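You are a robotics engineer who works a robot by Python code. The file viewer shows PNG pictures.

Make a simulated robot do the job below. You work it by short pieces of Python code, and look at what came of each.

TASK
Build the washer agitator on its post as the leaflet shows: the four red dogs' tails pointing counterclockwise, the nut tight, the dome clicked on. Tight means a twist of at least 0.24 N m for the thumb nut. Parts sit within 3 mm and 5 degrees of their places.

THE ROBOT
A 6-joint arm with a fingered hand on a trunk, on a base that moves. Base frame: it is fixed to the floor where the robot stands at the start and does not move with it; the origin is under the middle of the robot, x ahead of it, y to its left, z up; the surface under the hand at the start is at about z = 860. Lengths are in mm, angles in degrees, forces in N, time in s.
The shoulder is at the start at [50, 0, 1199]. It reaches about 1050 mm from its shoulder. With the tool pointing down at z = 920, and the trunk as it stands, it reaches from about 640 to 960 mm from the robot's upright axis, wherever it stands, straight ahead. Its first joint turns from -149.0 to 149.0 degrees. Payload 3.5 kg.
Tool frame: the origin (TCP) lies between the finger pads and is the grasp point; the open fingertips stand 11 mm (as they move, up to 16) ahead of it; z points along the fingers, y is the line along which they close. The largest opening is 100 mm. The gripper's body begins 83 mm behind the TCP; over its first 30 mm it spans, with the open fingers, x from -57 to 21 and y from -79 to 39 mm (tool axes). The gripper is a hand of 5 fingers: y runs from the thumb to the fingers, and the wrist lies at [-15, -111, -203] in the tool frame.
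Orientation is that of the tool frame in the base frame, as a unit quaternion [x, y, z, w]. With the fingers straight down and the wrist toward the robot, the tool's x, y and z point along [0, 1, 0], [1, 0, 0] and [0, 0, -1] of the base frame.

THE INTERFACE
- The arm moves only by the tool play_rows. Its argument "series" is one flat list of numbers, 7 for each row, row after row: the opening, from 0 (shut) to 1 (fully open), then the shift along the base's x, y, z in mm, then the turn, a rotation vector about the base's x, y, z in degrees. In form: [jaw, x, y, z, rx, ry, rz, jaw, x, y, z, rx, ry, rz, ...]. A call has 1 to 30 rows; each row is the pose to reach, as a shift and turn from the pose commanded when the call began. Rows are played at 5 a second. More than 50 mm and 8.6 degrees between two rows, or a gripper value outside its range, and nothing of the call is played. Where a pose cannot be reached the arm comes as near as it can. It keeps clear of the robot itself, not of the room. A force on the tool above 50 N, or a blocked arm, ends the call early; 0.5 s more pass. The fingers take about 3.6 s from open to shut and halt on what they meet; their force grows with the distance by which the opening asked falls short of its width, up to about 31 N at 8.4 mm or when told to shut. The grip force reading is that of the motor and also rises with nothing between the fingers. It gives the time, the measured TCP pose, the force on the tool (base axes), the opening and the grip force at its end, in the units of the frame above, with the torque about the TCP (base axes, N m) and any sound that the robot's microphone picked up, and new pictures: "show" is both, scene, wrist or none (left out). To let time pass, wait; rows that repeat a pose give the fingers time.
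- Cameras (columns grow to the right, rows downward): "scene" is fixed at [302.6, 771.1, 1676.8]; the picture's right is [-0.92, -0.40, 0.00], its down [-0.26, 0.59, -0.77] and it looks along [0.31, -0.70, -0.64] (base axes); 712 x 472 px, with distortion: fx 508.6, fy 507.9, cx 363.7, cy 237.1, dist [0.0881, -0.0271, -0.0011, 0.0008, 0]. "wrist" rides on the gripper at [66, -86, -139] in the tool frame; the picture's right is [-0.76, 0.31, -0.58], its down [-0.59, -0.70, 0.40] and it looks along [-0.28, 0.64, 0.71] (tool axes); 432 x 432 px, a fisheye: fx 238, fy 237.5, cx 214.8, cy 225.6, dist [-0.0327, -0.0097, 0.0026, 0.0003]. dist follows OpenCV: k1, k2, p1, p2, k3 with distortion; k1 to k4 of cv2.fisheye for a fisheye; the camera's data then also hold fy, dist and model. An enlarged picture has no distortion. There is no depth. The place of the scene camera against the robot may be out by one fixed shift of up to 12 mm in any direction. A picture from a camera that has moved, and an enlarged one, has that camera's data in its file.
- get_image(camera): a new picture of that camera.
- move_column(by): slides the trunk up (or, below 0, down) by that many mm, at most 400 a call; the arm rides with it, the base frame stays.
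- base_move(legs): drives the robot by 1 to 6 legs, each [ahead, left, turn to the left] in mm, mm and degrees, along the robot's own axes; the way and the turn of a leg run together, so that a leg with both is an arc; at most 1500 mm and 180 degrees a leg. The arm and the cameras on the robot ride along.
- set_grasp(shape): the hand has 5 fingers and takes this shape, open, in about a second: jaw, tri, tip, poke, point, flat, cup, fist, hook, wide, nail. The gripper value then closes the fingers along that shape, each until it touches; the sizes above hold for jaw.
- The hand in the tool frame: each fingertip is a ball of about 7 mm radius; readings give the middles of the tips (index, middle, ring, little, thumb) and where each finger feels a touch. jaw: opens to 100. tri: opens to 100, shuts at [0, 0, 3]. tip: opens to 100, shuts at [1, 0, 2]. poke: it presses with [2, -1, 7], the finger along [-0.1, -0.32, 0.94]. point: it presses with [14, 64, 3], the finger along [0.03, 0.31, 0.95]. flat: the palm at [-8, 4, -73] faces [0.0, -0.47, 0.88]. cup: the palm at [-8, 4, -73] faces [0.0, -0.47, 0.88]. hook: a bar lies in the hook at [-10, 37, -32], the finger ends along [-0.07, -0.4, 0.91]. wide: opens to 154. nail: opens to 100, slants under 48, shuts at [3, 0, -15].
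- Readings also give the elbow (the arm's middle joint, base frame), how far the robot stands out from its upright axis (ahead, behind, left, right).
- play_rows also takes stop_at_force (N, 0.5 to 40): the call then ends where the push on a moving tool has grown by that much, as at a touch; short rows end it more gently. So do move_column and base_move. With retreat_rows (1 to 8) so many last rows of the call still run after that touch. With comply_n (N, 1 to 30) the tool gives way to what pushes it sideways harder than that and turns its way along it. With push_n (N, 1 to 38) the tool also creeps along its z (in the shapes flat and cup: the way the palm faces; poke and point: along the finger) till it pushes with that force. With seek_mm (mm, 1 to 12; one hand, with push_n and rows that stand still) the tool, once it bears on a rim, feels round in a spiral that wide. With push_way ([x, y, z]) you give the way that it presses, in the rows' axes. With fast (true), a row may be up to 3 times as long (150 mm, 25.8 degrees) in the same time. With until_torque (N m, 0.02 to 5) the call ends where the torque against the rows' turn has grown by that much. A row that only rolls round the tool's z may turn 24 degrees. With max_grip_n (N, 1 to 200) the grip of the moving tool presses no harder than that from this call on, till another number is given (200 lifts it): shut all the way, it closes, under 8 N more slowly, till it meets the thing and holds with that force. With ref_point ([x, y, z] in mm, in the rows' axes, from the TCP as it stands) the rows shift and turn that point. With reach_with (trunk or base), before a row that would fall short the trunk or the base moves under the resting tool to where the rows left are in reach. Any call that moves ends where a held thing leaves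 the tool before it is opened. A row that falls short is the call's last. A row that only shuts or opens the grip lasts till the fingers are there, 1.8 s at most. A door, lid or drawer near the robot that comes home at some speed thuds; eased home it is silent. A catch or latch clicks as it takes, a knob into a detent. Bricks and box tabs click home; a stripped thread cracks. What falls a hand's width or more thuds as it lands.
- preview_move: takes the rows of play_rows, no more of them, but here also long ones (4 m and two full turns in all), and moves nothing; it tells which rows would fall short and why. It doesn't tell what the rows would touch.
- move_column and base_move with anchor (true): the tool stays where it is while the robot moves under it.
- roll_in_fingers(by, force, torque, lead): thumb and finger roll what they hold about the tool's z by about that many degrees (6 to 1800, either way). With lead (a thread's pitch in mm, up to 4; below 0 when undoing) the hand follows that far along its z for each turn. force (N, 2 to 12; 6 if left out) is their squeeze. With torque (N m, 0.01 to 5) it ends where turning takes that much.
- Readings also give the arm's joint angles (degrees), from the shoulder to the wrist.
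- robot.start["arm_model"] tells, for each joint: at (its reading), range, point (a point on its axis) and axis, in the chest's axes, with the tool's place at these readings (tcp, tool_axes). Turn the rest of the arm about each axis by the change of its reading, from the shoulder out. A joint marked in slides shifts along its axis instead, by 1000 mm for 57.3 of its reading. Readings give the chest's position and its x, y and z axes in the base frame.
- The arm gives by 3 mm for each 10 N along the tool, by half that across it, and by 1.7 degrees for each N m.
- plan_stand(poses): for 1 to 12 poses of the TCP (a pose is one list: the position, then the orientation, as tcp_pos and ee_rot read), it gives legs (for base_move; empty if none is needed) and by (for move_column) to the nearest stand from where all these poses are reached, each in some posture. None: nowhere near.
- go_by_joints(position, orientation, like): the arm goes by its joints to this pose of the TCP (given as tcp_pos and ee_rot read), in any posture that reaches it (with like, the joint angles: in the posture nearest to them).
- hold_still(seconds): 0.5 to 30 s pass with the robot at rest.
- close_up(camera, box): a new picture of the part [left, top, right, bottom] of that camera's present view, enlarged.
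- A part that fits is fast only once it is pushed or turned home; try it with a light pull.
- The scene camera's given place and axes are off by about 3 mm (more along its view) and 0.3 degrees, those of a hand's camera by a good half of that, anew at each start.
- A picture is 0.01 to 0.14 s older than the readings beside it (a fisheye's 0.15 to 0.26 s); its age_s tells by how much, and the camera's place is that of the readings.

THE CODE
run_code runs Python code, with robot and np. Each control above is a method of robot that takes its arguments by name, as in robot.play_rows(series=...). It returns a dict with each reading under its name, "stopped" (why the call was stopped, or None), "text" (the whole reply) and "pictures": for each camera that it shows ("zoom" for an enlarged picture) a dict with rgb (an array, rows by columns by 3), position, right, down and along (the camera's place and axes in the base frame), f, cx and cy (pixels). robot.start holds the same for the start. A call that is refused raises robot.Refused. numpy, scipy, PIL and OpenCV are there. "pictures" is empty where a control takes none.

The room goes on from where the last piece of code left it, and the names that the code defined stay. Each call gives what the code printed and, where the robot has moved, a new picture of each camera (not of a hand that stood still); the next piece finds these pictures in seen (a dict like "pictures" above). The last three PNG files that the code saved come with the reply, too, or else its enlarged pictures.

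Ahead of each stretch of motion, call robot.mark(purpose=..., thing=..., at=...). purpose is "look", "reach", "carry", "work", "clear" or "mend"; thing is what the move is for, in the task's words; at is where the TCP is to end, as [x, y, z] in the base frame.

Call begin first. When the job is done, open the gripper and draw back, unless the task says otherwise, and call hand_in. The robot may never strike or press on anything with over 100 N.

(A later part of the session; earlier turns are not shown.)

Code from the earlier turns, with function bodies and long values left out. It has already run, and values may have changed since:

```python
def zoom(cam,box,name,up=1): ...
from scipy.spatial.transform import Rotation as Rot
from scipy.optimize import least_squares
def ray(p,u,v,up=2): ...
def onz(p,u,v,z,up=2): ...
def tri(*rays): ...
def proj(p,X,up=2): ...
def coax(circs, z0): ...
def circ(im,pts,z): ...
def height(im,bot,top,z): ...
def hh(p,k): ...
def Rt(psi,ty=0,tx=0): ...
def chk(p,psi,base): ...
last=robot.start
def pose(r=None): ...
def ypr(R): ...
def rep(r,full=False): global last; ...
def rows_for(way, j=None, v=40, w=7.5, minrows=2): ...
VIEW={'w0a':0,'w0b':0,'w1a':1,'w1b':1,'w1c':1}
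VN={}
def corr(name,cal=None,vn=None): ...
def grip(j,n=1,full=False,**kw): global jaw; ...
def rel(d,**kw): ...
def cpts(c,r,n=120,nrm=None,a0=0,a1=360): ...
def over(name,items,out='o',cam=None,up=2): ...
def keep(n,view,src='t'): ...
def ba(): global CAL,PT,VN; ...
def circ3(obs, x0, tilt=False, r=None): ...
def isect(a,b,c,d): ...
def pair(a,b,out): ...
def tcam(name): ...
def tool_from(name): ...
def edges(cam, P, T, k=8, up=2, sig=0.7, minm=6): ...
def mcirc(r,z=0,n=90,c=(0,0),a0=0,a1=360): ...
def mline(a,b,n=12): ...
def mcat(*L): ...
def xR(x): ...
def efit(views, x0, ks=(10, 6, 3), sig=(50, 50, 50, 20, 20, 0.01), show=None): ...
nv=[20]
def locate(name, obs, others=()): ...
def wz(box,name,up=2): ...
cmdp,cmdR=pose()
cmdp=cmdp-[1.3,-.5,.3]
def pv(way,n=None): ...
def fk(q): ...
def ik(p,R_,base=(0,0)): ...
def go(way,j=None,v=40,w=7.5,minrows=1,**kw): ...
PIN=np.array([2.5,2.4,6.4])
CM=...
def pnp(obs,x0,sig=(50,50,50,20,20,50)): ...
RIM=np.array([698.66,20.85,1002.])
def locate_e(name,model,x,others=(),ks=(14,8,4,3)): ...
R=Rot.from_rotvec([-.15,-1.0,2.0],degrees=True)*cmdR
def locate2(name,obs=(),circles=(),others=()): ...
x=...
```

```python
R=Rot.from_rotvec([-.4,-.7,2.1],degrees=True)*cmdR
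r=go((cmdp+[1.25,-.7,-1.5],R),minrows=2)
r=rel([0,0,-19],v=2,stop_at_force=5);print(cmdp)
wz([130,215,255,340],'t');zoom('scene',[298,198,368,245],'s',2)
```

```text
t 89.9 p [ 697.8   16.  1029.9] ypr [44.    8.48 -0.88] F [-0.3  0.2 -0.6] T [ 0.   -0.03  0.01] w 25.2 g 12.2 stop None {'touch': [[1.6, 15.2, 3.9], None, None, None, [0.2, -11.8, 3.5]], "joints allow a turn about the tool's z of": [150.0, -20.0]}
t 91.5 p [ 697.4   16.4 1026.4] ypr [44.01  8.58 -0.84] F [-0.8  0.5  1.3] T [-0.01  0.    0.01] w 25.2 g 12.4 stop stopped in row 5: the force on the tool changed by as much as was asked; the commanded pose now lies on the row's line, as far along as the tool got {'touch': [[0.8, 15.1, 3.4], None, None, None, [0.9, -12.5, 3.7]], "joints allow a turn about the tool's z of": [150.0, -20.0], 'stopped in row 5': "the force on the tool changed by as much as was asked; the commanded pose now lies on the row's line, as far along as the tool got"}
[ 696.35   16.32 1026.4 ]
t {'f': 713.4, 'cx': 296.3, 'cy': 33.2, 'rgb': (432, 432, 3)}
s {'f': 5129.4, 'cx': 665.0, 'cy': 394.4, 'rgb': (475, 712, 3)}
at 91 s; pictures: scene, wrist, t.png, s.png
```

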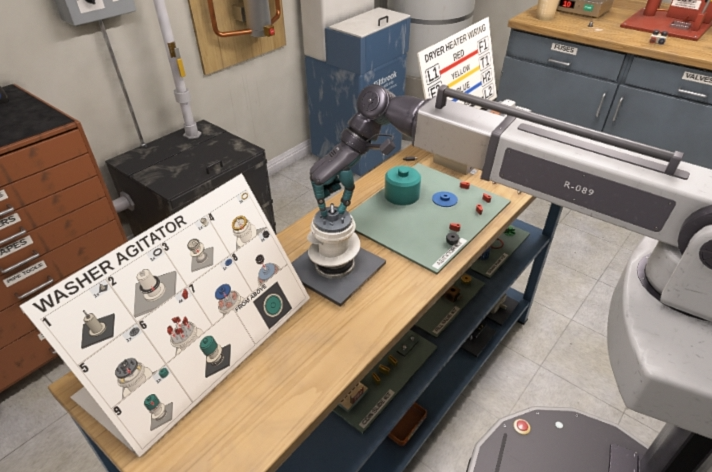

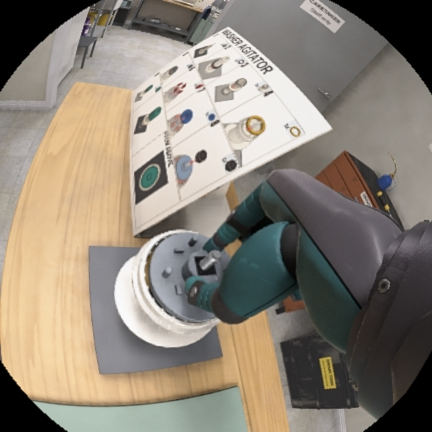

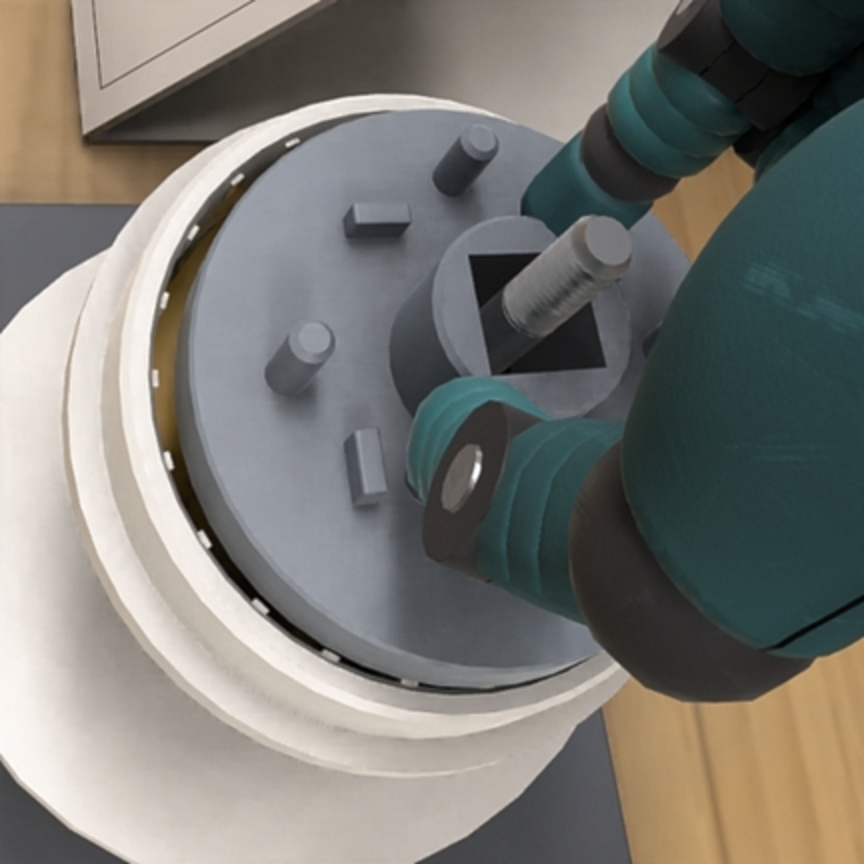

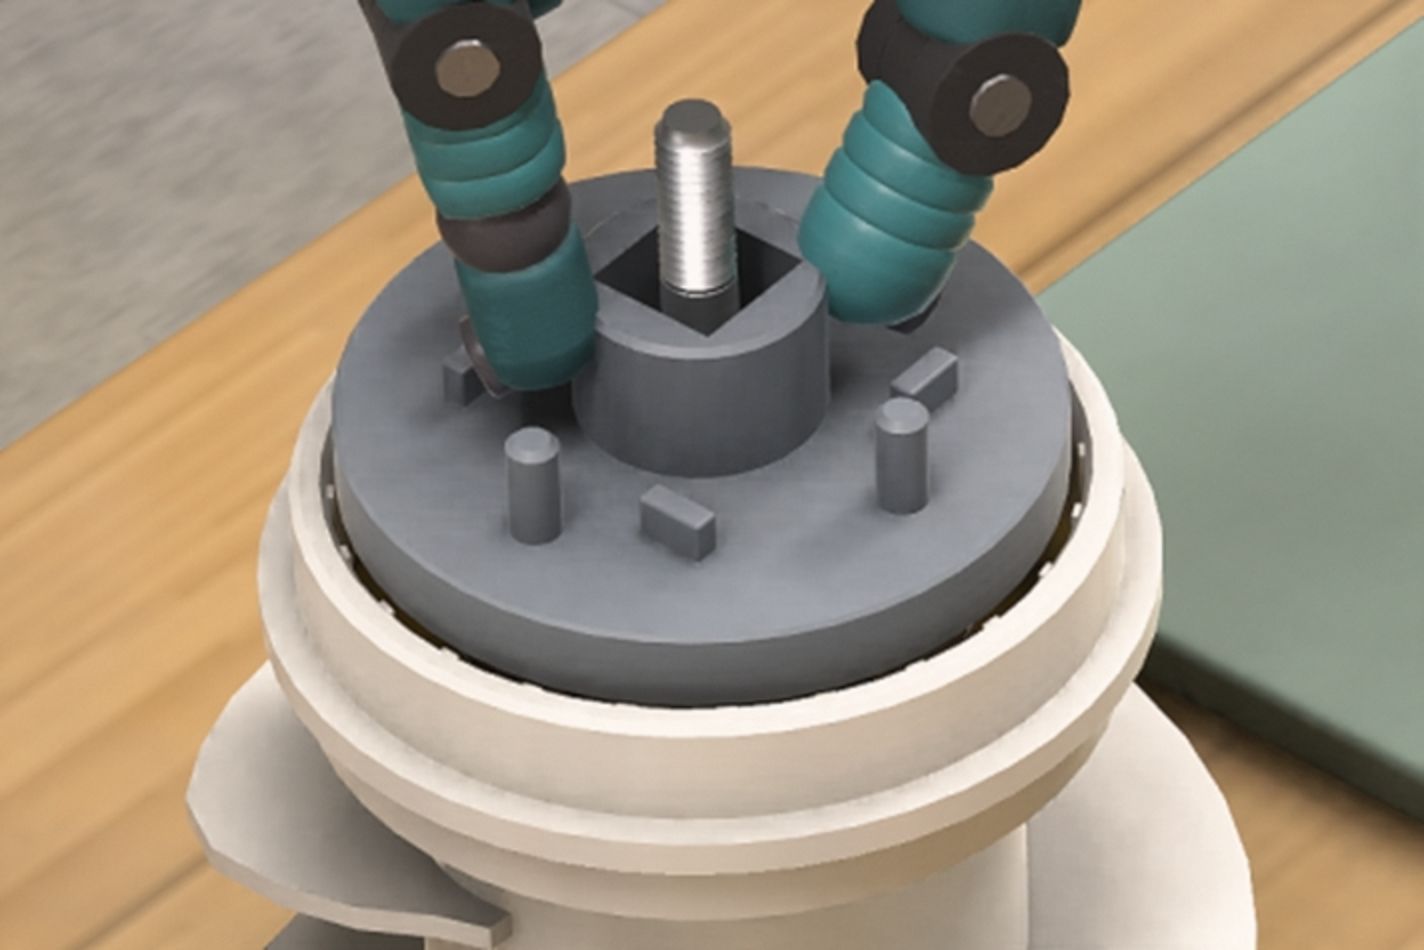

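```python
locate2('t',[('t',PT['stud'],(609,241))],[('t',RIM,40.5,[(150,378),(160,280),(196,540),(250,607),(325,660),(465,688),(290,133),(215,190)])])
x=pnp([('s',CM[k],q) for k,q in dict(h0=(593,277),h2=(802,260),h3=(708,337),pin1=(532,438),pin2=(902,409)).items()]+[('t',CM[k],q) for k,q in dict(h3=(469,254),h2=(492,374),h1=(606,367),pin1=(481,140),pin2=(314,337)).items()],[699,20,1030,0,0,-13])
print('bottom',xR(x).apply([0,0,-25.7])+x[:3])
over('s',[cpts(RIM,40.5),xR(x).apply(cpts([0,0,-25.7],38.8))+x[:3],xR(x).apply(cpts([0,0,-17.4],38.8))+x[:3]],'o')
over('t',[cpts(RIM,40.5),xR(x).apply(cpts([0,0,-25.7],38.8))+x[:3],xR(x).apply(cpts([0,0,-17.4],38.8))+x[:3]],'o2')
```

```text
view [ 0.69  0.11  0.94 -0.21 -0.13 -0.01] [-1.01 -1.24 -0.86  1.46  1.02  0.92  0.25 -3.17  0.33 -0.43]
pnp [ 699.15   19.98 1026.94   -1.63   -1.2   -12.9 ] rms 0.89
bottom [ 699.69   19.25 1001.26]
at 91 s; pictures: o.png, o2.png
```

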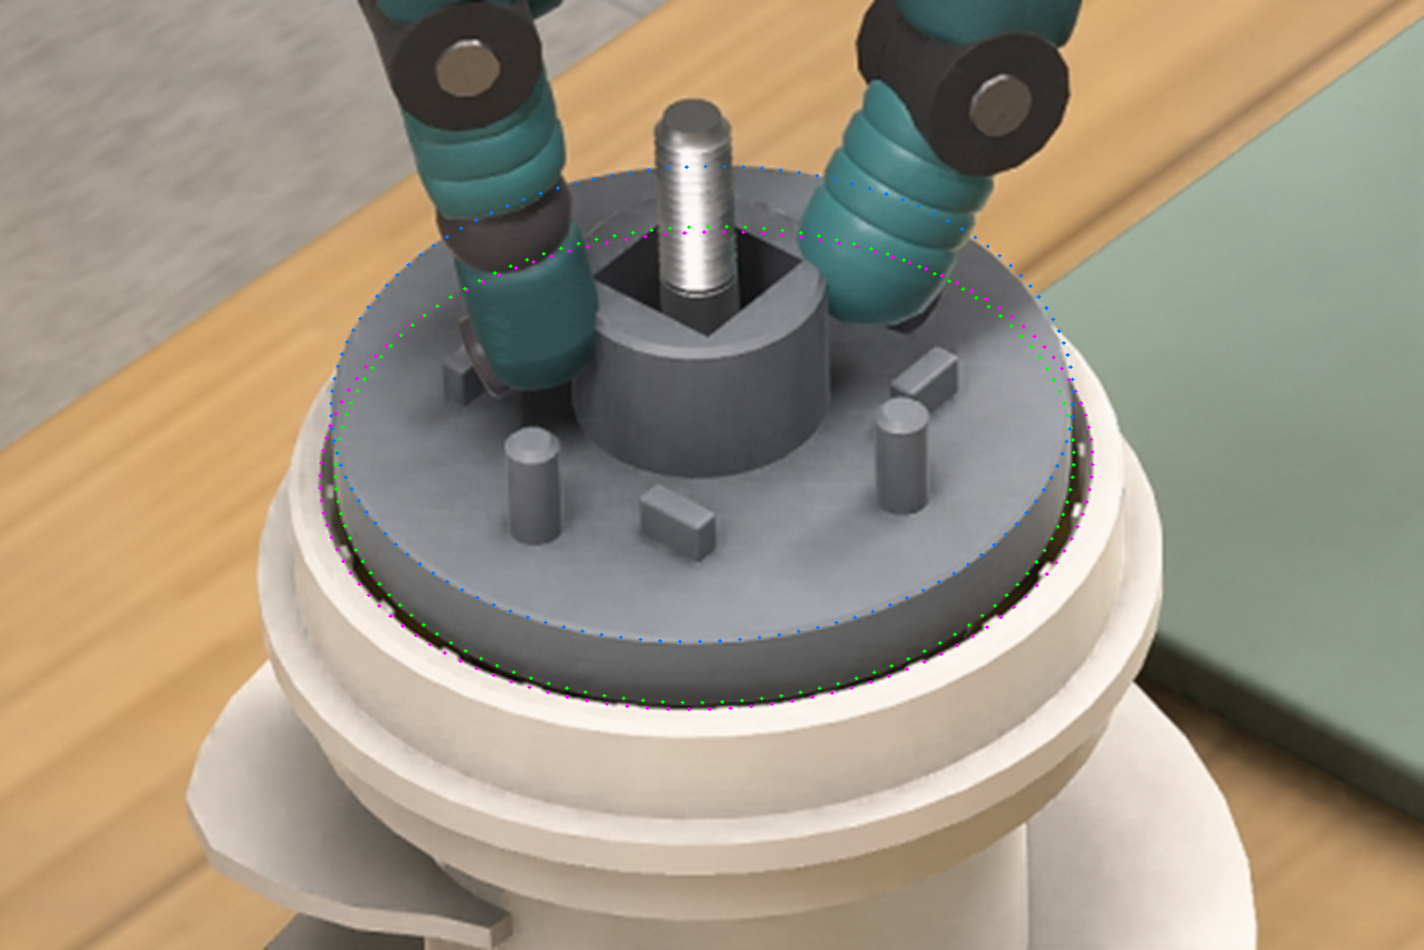

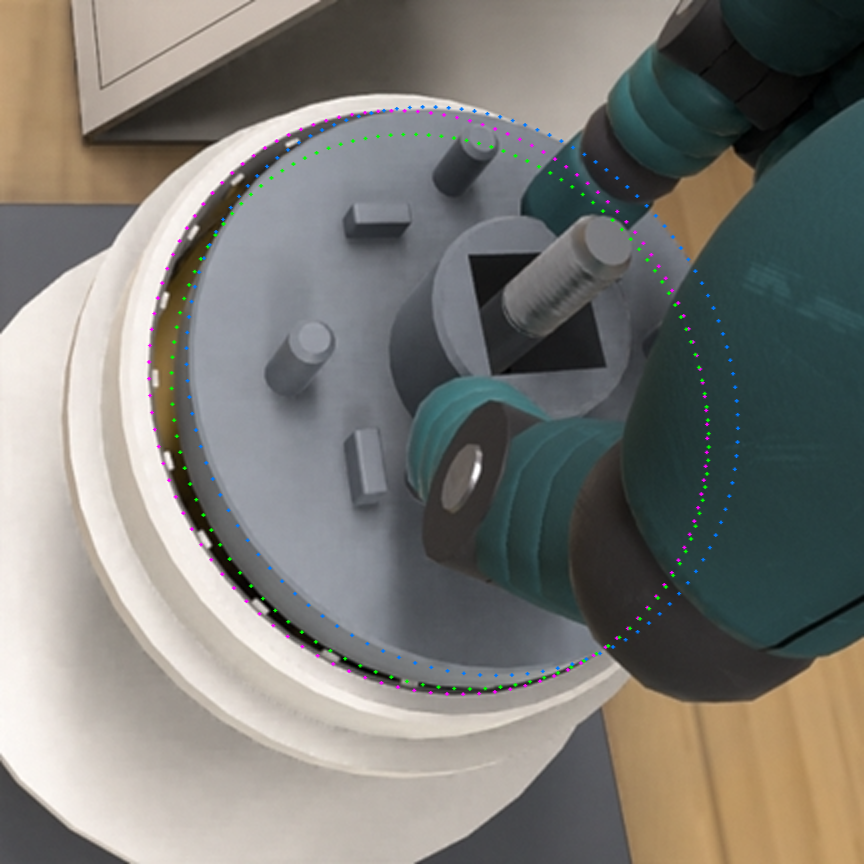

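```python
R=Rot.from_rotvec([1.6,1.2,0],degrees=True)*cmdR
r=go((cmdp+[-.55,.85,0],R),minrows=2)
r=rel([0,0,-18],v=2,stop_at_force=5);print(cmdp)
wz([130,215,255,340],'t');zoom('scene',[298,198,368,245],'s',2)
```

```text
t 92.0 p [ 695.3   16.5 1026.3] ypr [43.88 10.69 -1.05] F [-0.6  0.5  0.3] T [ 0.02 -0.02  0.  ] w 22.7 g 12.3 stop None {'touch': [[1.6, 14.9, 4.3], None, None, None, [0.0, -11.8, 2.8]], "joints allow a turn about the tool's z of": [150.0, -20.0]}
t 94.6 p [ 695.5   17.3 1013.7] ypr [43.88 10.69 -1.05] F [0.2 0.9 2. ] T [-0.02  0.01 -0.05] w 22.7 g 12.3 stop stopped in row 10: the force on the tool changed by as much as was asked; the commanded pose now lies on the row's line, as far along as the tool got {'touch': [[1.0, 14.9, 4.1], None, None, None, [0.0, -11.8, 3.4]], "joints allow a turn about the tool's z of": [150.0, -20.0], 'stopped in row 10': "the force on the tool changed by as much as was asked; the commanded pose now lies on the row's line, as far along as the tool got"}
[ 695.8    17.17 1013.7 ]
t {'f': 713.4, 'cx': 296.3, 'cy': 33.2, 'rgb': (432, 432, 3)}
s {'f': 5129.4, 'cx': 665.0, 'cy': 394.4, 'rgb': (475, 712, 3)}
at 95 s; pictures: scene, wrist, t.png, s.png
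```

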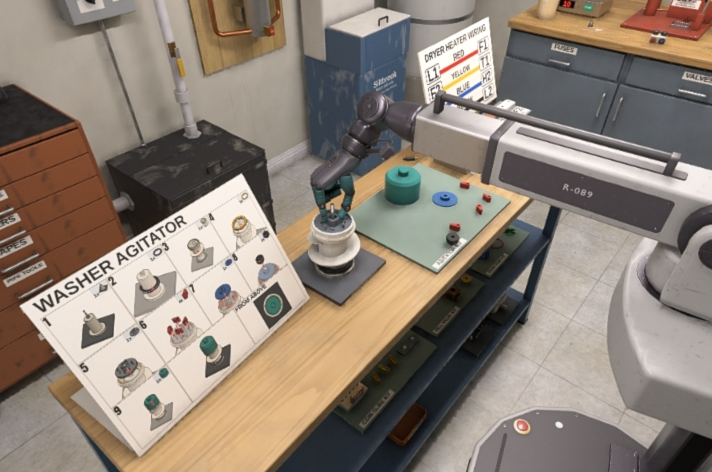

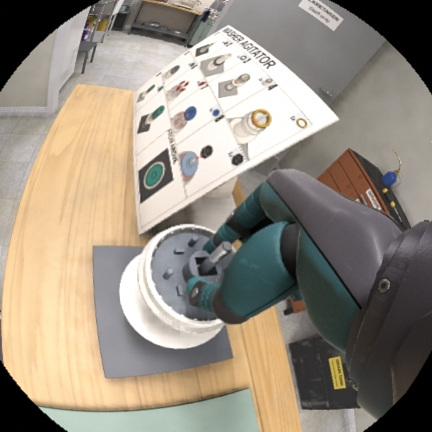

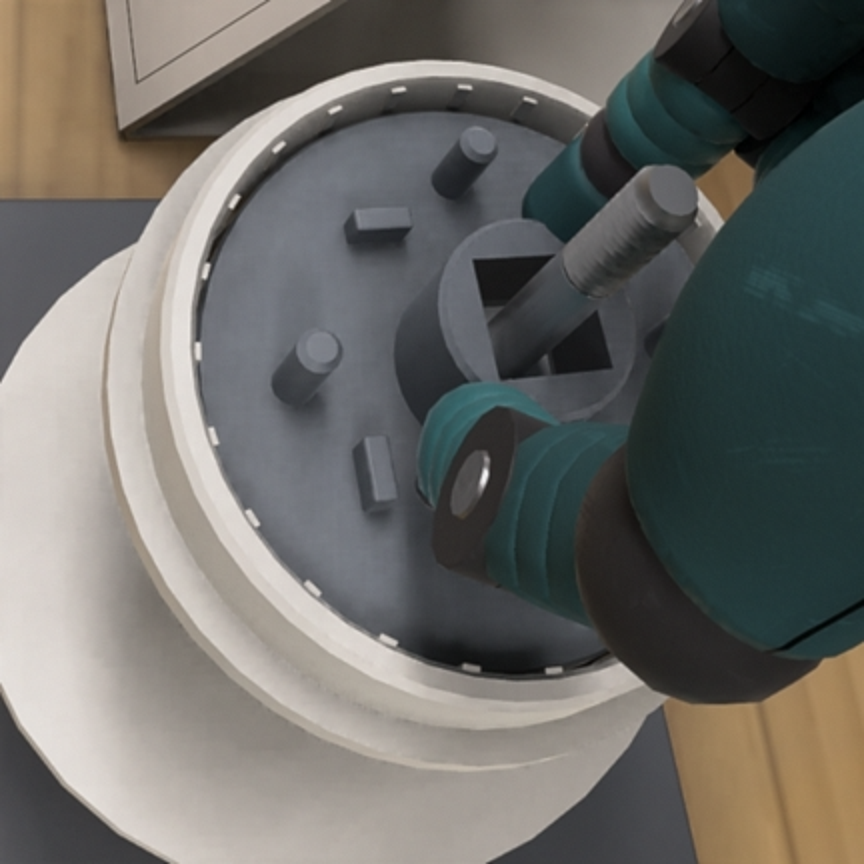

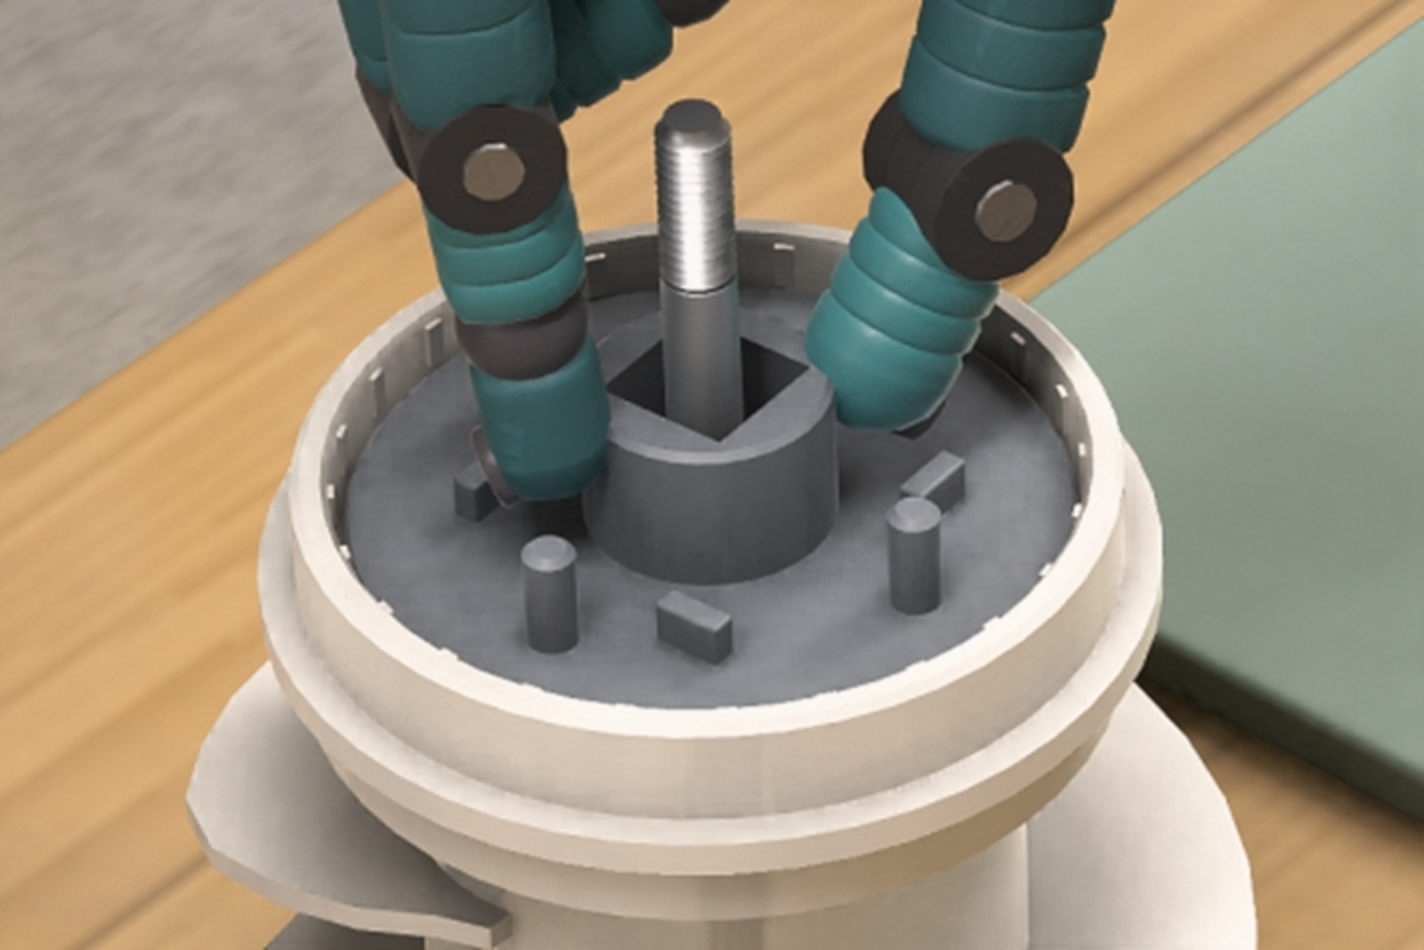

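```python
locate2('t',[('t',PT['stud'],(673,191))],[('t',RIM,40.5,[(194,350),(203,265),(208,440),(304,592),(385,645),(510,676),(440,77),(300,121)])])
x=pnp([('s',CM[k],q) for k,q in dict(h0=(606,385),h2=(810,366),h3=(719,441),pin1=(549,546),pin2=(914,508)).items()]+[('t',CM[k],q) for k,q in dict(h3=(473,260),h2=(499,380),h1=(613,368),pin1=(480,142),pin2=(323,347)).items()],[699,20,1013,0,0,-13])
print('bottom',xR(x).apply([0,0,-25.7])+x[:3],PT['sq0b'])
```

```text
view [ 0.69 -0.44  0.36 -0.09 -0.02 -0.03] [-0.12 -0.16 -0.74 -0.98  0.88  1.92  0.12 -1.78  0.54 -0.02]
pnp [ 698.24   20.64 1013.63    0.13   -0.08  -11.15] rms 1.28
bottom [698.28  20.7  987.93] [693.15  29.41 987.06]
at 95 s; pictures: none, as the robot has not moved
```

```python
robot.mark(purpose='clear',thing='grey cam',at=[690,8,1065])
r=grip(.38,1)
r=go([(cmdp+[0,0,35],cmdR),([690,6,1066],Rt(44,4))],v=22)
wz([150,225,230,305],'w10');zoom('scene',[298,198,368,245],'s10',2)
for n,pts in [('w9d',dict(h=(345,376),d=(412,258),c=(661,196),tip=(765,257),b=(665,347),a=(489,420),r1=(191,395),r2=(325,512),r3=(355,248),i1=(272,385),i2=(419,368))),('w9b',dict(h=(533,429),d=(434,476),c=(343,355),tip=(380,243),b=(468,253),a=(545,311),r1=(482,553),r2=(629,380)))]:
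    q={k:onz(corr(n),*p,884) for k,p in pts.items()};u=q['tip']-q['h'];ang=np.degrees(np.arctan2(u[1],u[0]))
    print(n,q['h'],ang,{k:Rot.from_euler('z',-ang,degrees=True).apply(v-q['h'])[:2].round(2).tolist() for k,v in q.items()})
```

```text
t 96.1 p [ 695.3   16.9 1013.2] ypr [44.03 10.58 -1.11] F [-0.7  0.6  0.5] T [-0.01  0.   -0.01] w 36.5 g 0.1 stop None {'mean force': [0.28, 0.42, 0.7], "joints allow a turn about the tool's z of": [150.0, -20.0]}
tips [[0.3, 26.5, 4.0], [-9.4, -12.7, -34.4], [-23.3, -17.6, -42.8], [-33.7, -15.6, -52.4], [0.3, -26.6, 3.3]]
t 97.5 p [ 691.     5.4 1066.3] ypr [43.94  4.05 -0.15] F [ 0.2 -0.4  0.1] T [ 0.   -0.02 -0.02] w 36.3 g 0.0 stop None {"joints allow a turn about the tool's z of": [150.0, -20.0]}
w10 {'f': 1192.4, 'cx': 350.7, 'cy': 3.1, 'rgb': (432, 432, 3)}
s10 {'f': 5129.4, 'cx': 665.0, 'cy': 394.4, 'rgb': (475, 712, 3)}
w9d [ 480.62 -222.85  884.  ] 5.8299121314143365 {'h': [0.0, 0.0], 'd': [4.07, 5.16], 'c': [16.18, 4.91], 'tip': [20.38, 0.0], 'b': [14.51, -3.27], 'a': [5.77, -4.36], 'r1': [-6.58, 1.22], 'r2': [-2.09, -6.48], 'r3': [1.67, 6.48], 'i1': [-3.16, 0.59], 'i2': [3.25, -0.67]}
w9b [ 453.39 -323.44  884.  ] 120.569659221508 {'h': [0.0, 0.0], 'd': [3.99, 5.25], 'c': [16.34, 4.98], 'tip': [20.47, 0.0], 'b': [14.19, -3.23], 'a': [5.69, -4.43], 'r1': [-3.1, 5.79], 'r2': [-3.93, -5.54]}
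at 98 s; pictures: scene, wrist, w10.png, s10.png
```

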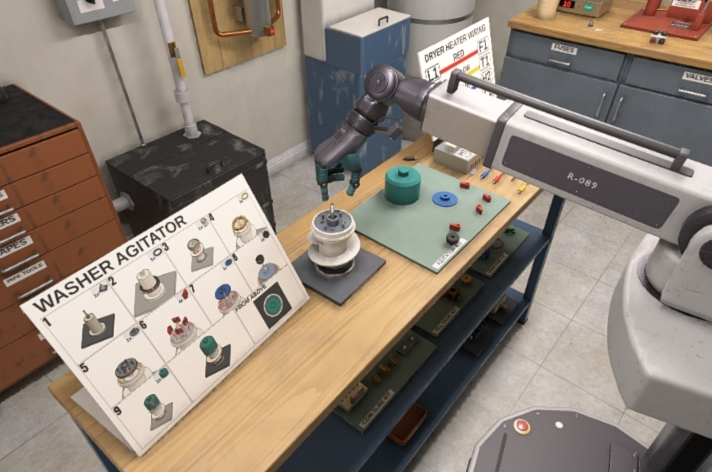

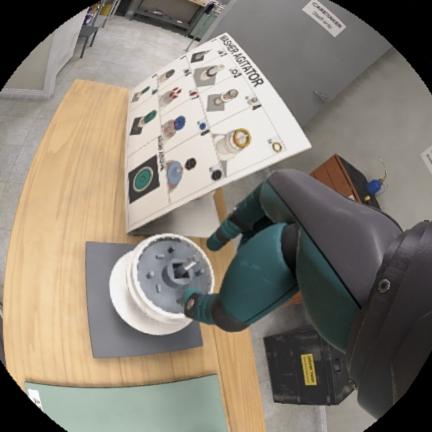

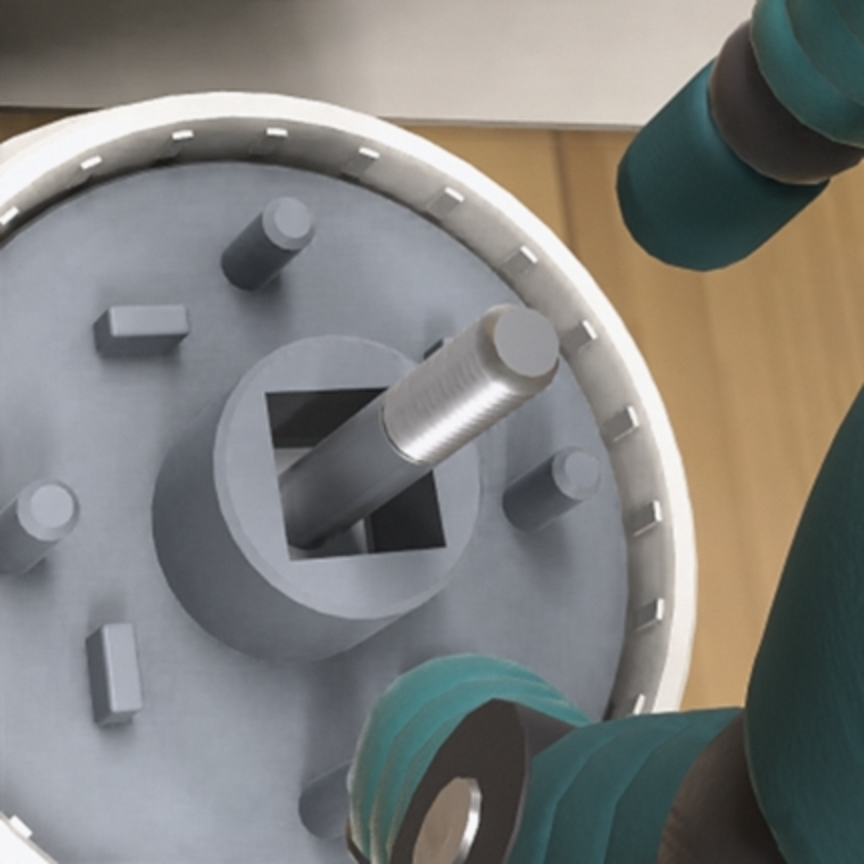

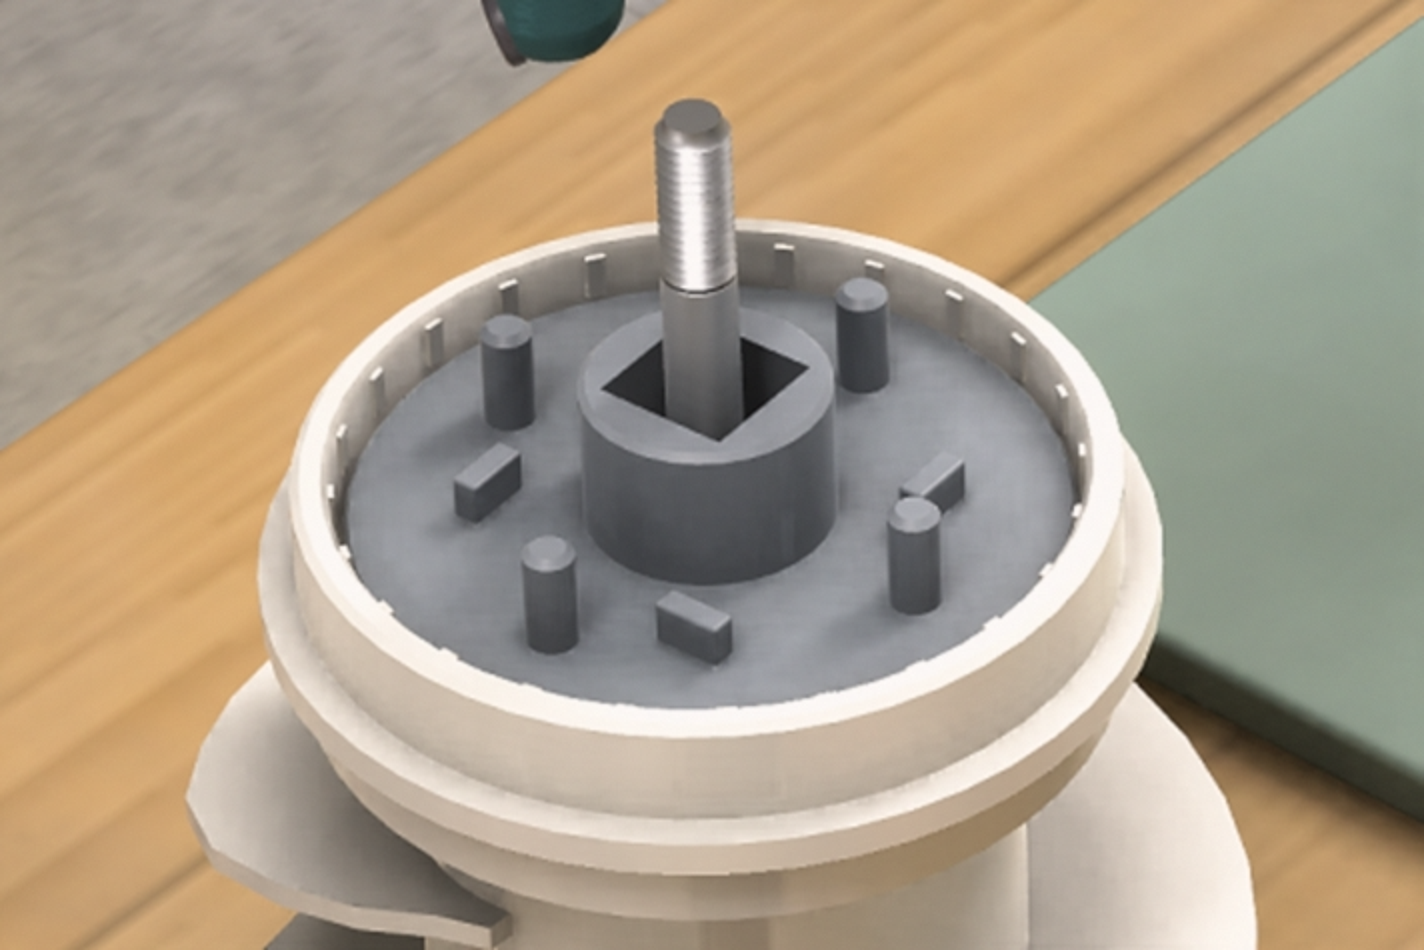

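```python
so=dict(h0=(602,387),h2=(810,367),h3=(719,441),pin1=(548,546),pin2=(914,508),pin0=(506,324),pin3=(862,287))
wo=dict(h3=(265,393),h2=(289,561),h1=(446,546),pin1=(291,219),pin2=(51,506),pin0=(582,470))
VIEW['w10']=10
def res(z):
    x,e=z[:6],z[6:];cw=corr('w10',None,{10:e});cs=corr('s10')
    o=list(e/np.r_[[1.]*3,[.15]*3])+list(x[3:5]/.3)+list(proj(cw,PT['stud'])[0]-(526,342))
    for c,d in((cs,so),(cw,wo)):
        for k,q in d.items(): o+=list(proj(c,xR(x).apply(CM[k])+x[:3])[0]-q)
    return o
s=least_squares(res,np.r_[x,np.zeros(6)]);print(s.x,s.fun);XC=s.x[:6];VN[10]=s.x[6:]
L={k:xR(XC).apply(v)+XC[:3] for k,v in CM.items()};L['stud']=PT['stud'];print(L)
print('OFF',tool_from('w10')[0]-cmdp)
DM=dict(h=(0,0,0),d=(4.0,5.2,0),c=(16.25,4.95,0),tip=(20.4,0,0),b=(14.35,-3.25,0),a=(5.7,-4.4,0))
DG={'A':np.r_[480.65,-223,884,5.8],'B':np.r_[453.4,-323.4,884,120.5],'C':np.r_[439.8,-373.5,884,-29.2],'D':np.r_[507.6,-411,884,5.0]}
def dogpose(k,side,ty):
    d=DG[k];R_=Rt(d[3]+3.2+90*side,ty);g=d[:3]+Rot.from_euler('z',d[3],degrees=True).apply([10.8,.67,-4.2])
    return g,R_
g,R=dogpose('B',-1,-3);OFF=np.array([2.8,-2.3,3.])
t=g-OFF-R.apply(PIN);print(t,ik(t,R))
robot.mark(purpose='reach',thing='red dog',at=t.tolist())
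r=go([([640,-60,1050],Rt(40,2)),([480,-290,950],Rt(36,-3)),(t+[2,0,40],R),(t+[0,0,20],R)],.24,v=36)
wz([165,225,245,315],'t');zoom('scene',[450,180,510,220],'s',2);print(r['fingertips'])
```

```text
[ 698.42   20.51 1013.47   -0.14   -0.34  -11.03    0.62    0.72   -2.62    0.04    0.17    0.03] [ 0.62  0.72 -2.62  0.28  1.15  0.2  -0.45 -1.14  0.14  0.07 -0.85 -0.7   0.5  -2.05  0.66 -0.83  0.1   1.02 -0.4   0.97 -0.06  0.09  0.08  1.11
  0.38 -0.58  0.66 -0.95 -0.32  0.38  0.96  0.87 -0.3   0.71 -1.74 -0.45]
{'h0': array([ 707.55,   26.65, 1013.51]), 'h1': array([ 704.57,   11.38, 1013.53]), 'h2': array([ 689.3 ,   14.36, 1013.43]), 'h3': array([ 692.28,   29.63, 1013.41]), 'pin0': array([ 724.86,   15.35, 1008.34]), 'pin1': array([ 703.6 ,   46.9 , 1008.14]), 'pin2': array([ 672.05,   25.64, 1008.  ]), 'pin3': array([ 693.31,   -5.91, 1008.2 ]), 'stud': array([ 698.64,   20.82, 1047.07])}
OFF [ 2.29 -1.06 -0.05]
[ 443.74 -315.26  883.32] [ 51.6   77.03   1.11  38.33 -74.47 -96.09]
t 101.7 p [ 444.3 -315.7  901.5] ypr [33.9  -2.87 -0.23] F [-0.6 -0.5  0.7] T [ 0.   -0.01  0.01] w 23.1 g 0.2 stop None {"joints allow a turn about the tool's z of": [0.0, -100.0]}
t {'f': 1060.2, 'cx': 263.4, 'cy': 2.8, 'rgb': (432, 432, 3)}
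s {'f': 6036.9, 'cx': -1015.7, 'cy': 675.6, 'rgb': (475, 712, 3)}
[[-0.4, 19.0, 3.7], [-8.5, -12.2, -31.8], [-24.2, -17.0, -40.9], [-33.7, -16.4, -48.4], [-0.8, -20.1, 3.3]]
at 102 s; pictures: scene, wrist, t.png, s.png
```

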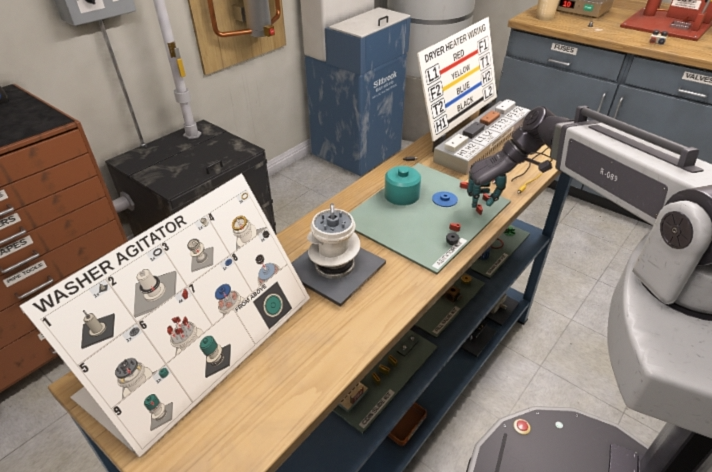

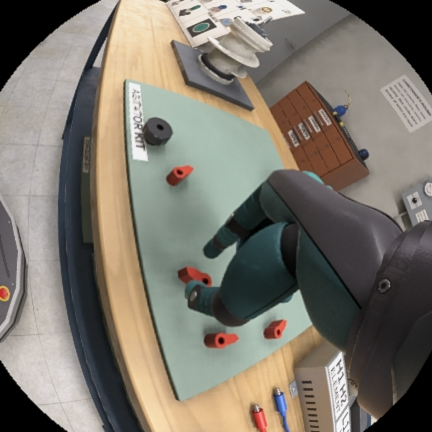

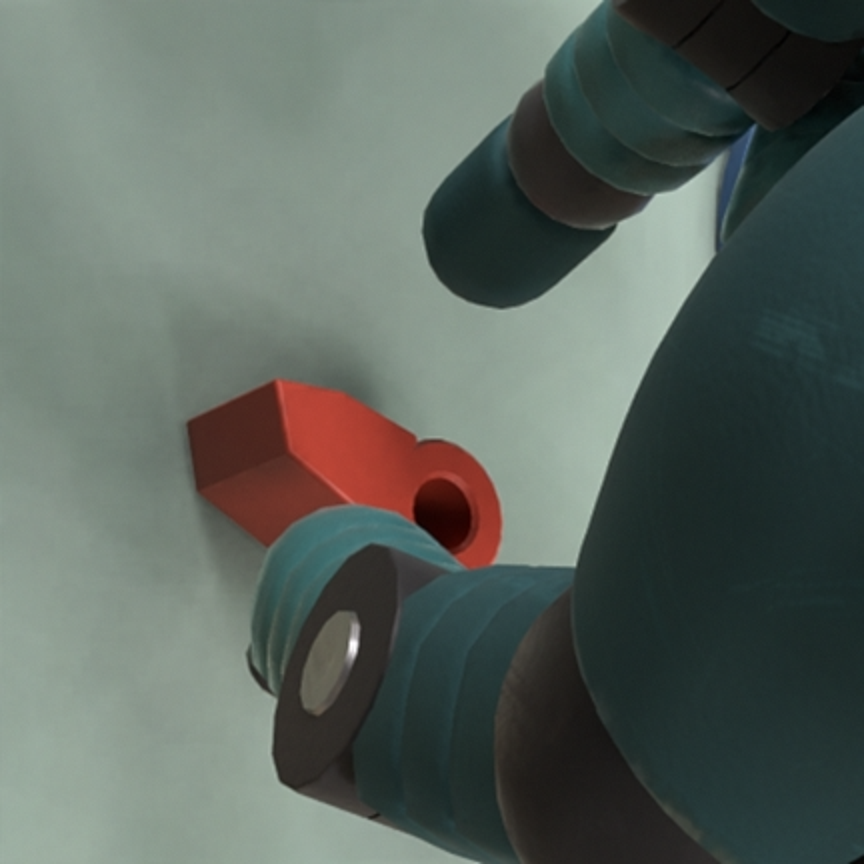

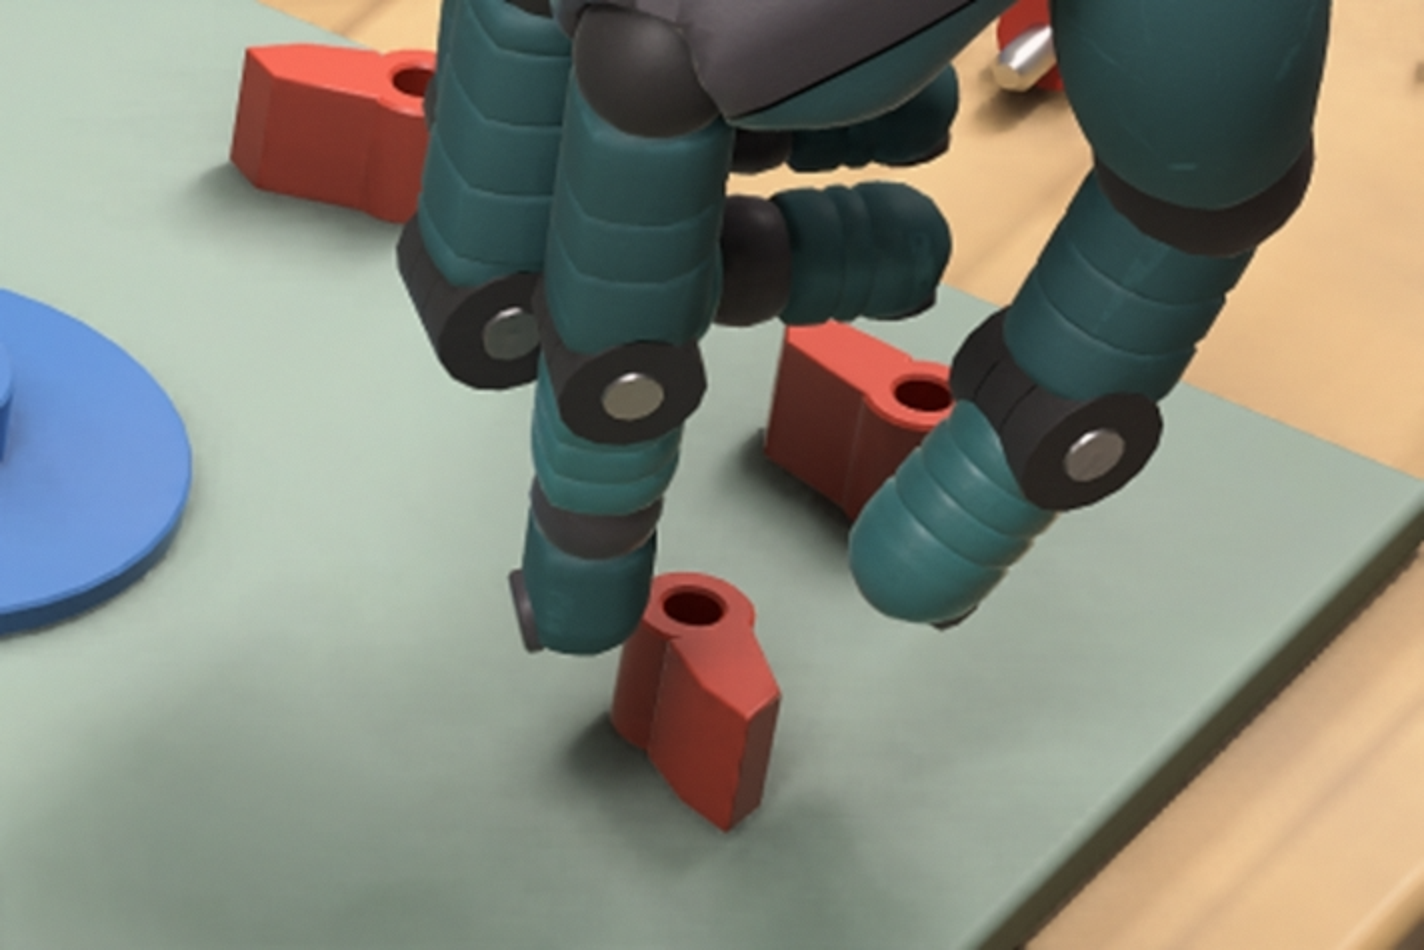

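```python
DM['tipb']=(20.4,0,-15);DM['cb']=(16.25,4.95,-15)
def dpt(k,f): d=DG[k];return d[:3]+Rot.from_euler('z',d[3],degrees=True).apply(DM[f])
def tips(iw,is_,tw=None,ts=None):
    p,R_=tool_from('t');print('OFF',p-cmdp,ypr(R_))
    I,e=tri(ray(corr('t'),*iw),ray(corr('s'),*is_));print('I',I,e[0],R_.inv().apply(I-p))
    if tw is None: return
    T,e=tri(ray(corr('t'),*tw),ray(corr('s'),*ts));print('T',T,e[0],R_.inv().apply(T-p))
    print('mid',(I+T)/2,'by PIN',p+R_.apply(PIN));return (I+T)/2
locate2('t',[('t',dpt('B',f),q) for f,q in dict(h=(443,516),tip=(278,379),c=(290,455),b=(343,392),tipb=(187,423),cb=(197,490)).items()])
m=tips((498,234),(587,591),(340,603),(919,554));print(g)
```

```text
view [-0.66  0.24 -1.43 -0.1  -0.14  0.03] [ 1.57  0.05 -1.92  1.26 -2.49 -0.99 -0.99  0.36  2.05 -1.94  1.91  1.28]
OFF [ 2.5  -0.79 -0.5 ] [33.72 -2.9  -0.34]
I [ 461.81 -302.84  897.48] [ 0.03 -0.01  0.02] [ 2.63 20.24  5.33]
T [ 430.37 -323.32  897.78] [ 0.32 -0.13  0.24] [  3.02 -17.27   4.8 ]
mid [ 446.09 -313.08  897.63] by PIN [ 447.07 -312.89  896.32]
[ 447.34 -314.43  879.8 ]
at 102 s; pictures: none, as the robot has not moved
```

```python
r=go([(cmdp+[1.0,-1.4,-9],R),(cmdp+[1.0,-1.4,-17.6],R)],v=7)
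r=grip(0,2,max_grip_n=6)
wz([165,225,245,315],'t');zoom('scene',[450,185,510,225],'s',2)
```

```text
t 103.0 p [ 444.3 -317.   884.3] ypr [33.9  -2.87 -0.23] F [-0.1 -0.5  0.4] T [ 0.   -0.02 -0.01] w 23.1 g 0.1 stop None {"joints allow a turn about the tool's z of": [10.0, -100.0]}
t 106.7 p [ 444.2 -316.9  884.4] ypr [33.8  -2.81 -0.33] F [0.5 0.1 0.5] T [0.03 0.   0.01] w 11.9 g 5.8 stop None {'mean force': [0.03, -0.03, 0.02], 'touch': [[1.1, 8.3, 3.0], None, None, None, [0.8, 0.4, 2.9]], "joints allow a turn about the tool's z of": [10.0, -100.0]}
tips [[1.5, 13.0, 2.7], [-8.9, -12.6, -36.9], [-22.1, -19.8, -48.4], [-30.6, -17.9, -58.9], [1.3, -6.0, 2.9]]
t {'f': 1060.2, 'cx': 263.4, 'cy': 2.8, 'rgb': (432, 432, 3)}
s {'f': 6049.0, 'cx': -1018.5, 'cy': 617.4, 'rgb': (475, 712, 3)}
at 107 s; pictures: scene, wrist, t.png, s.png
```

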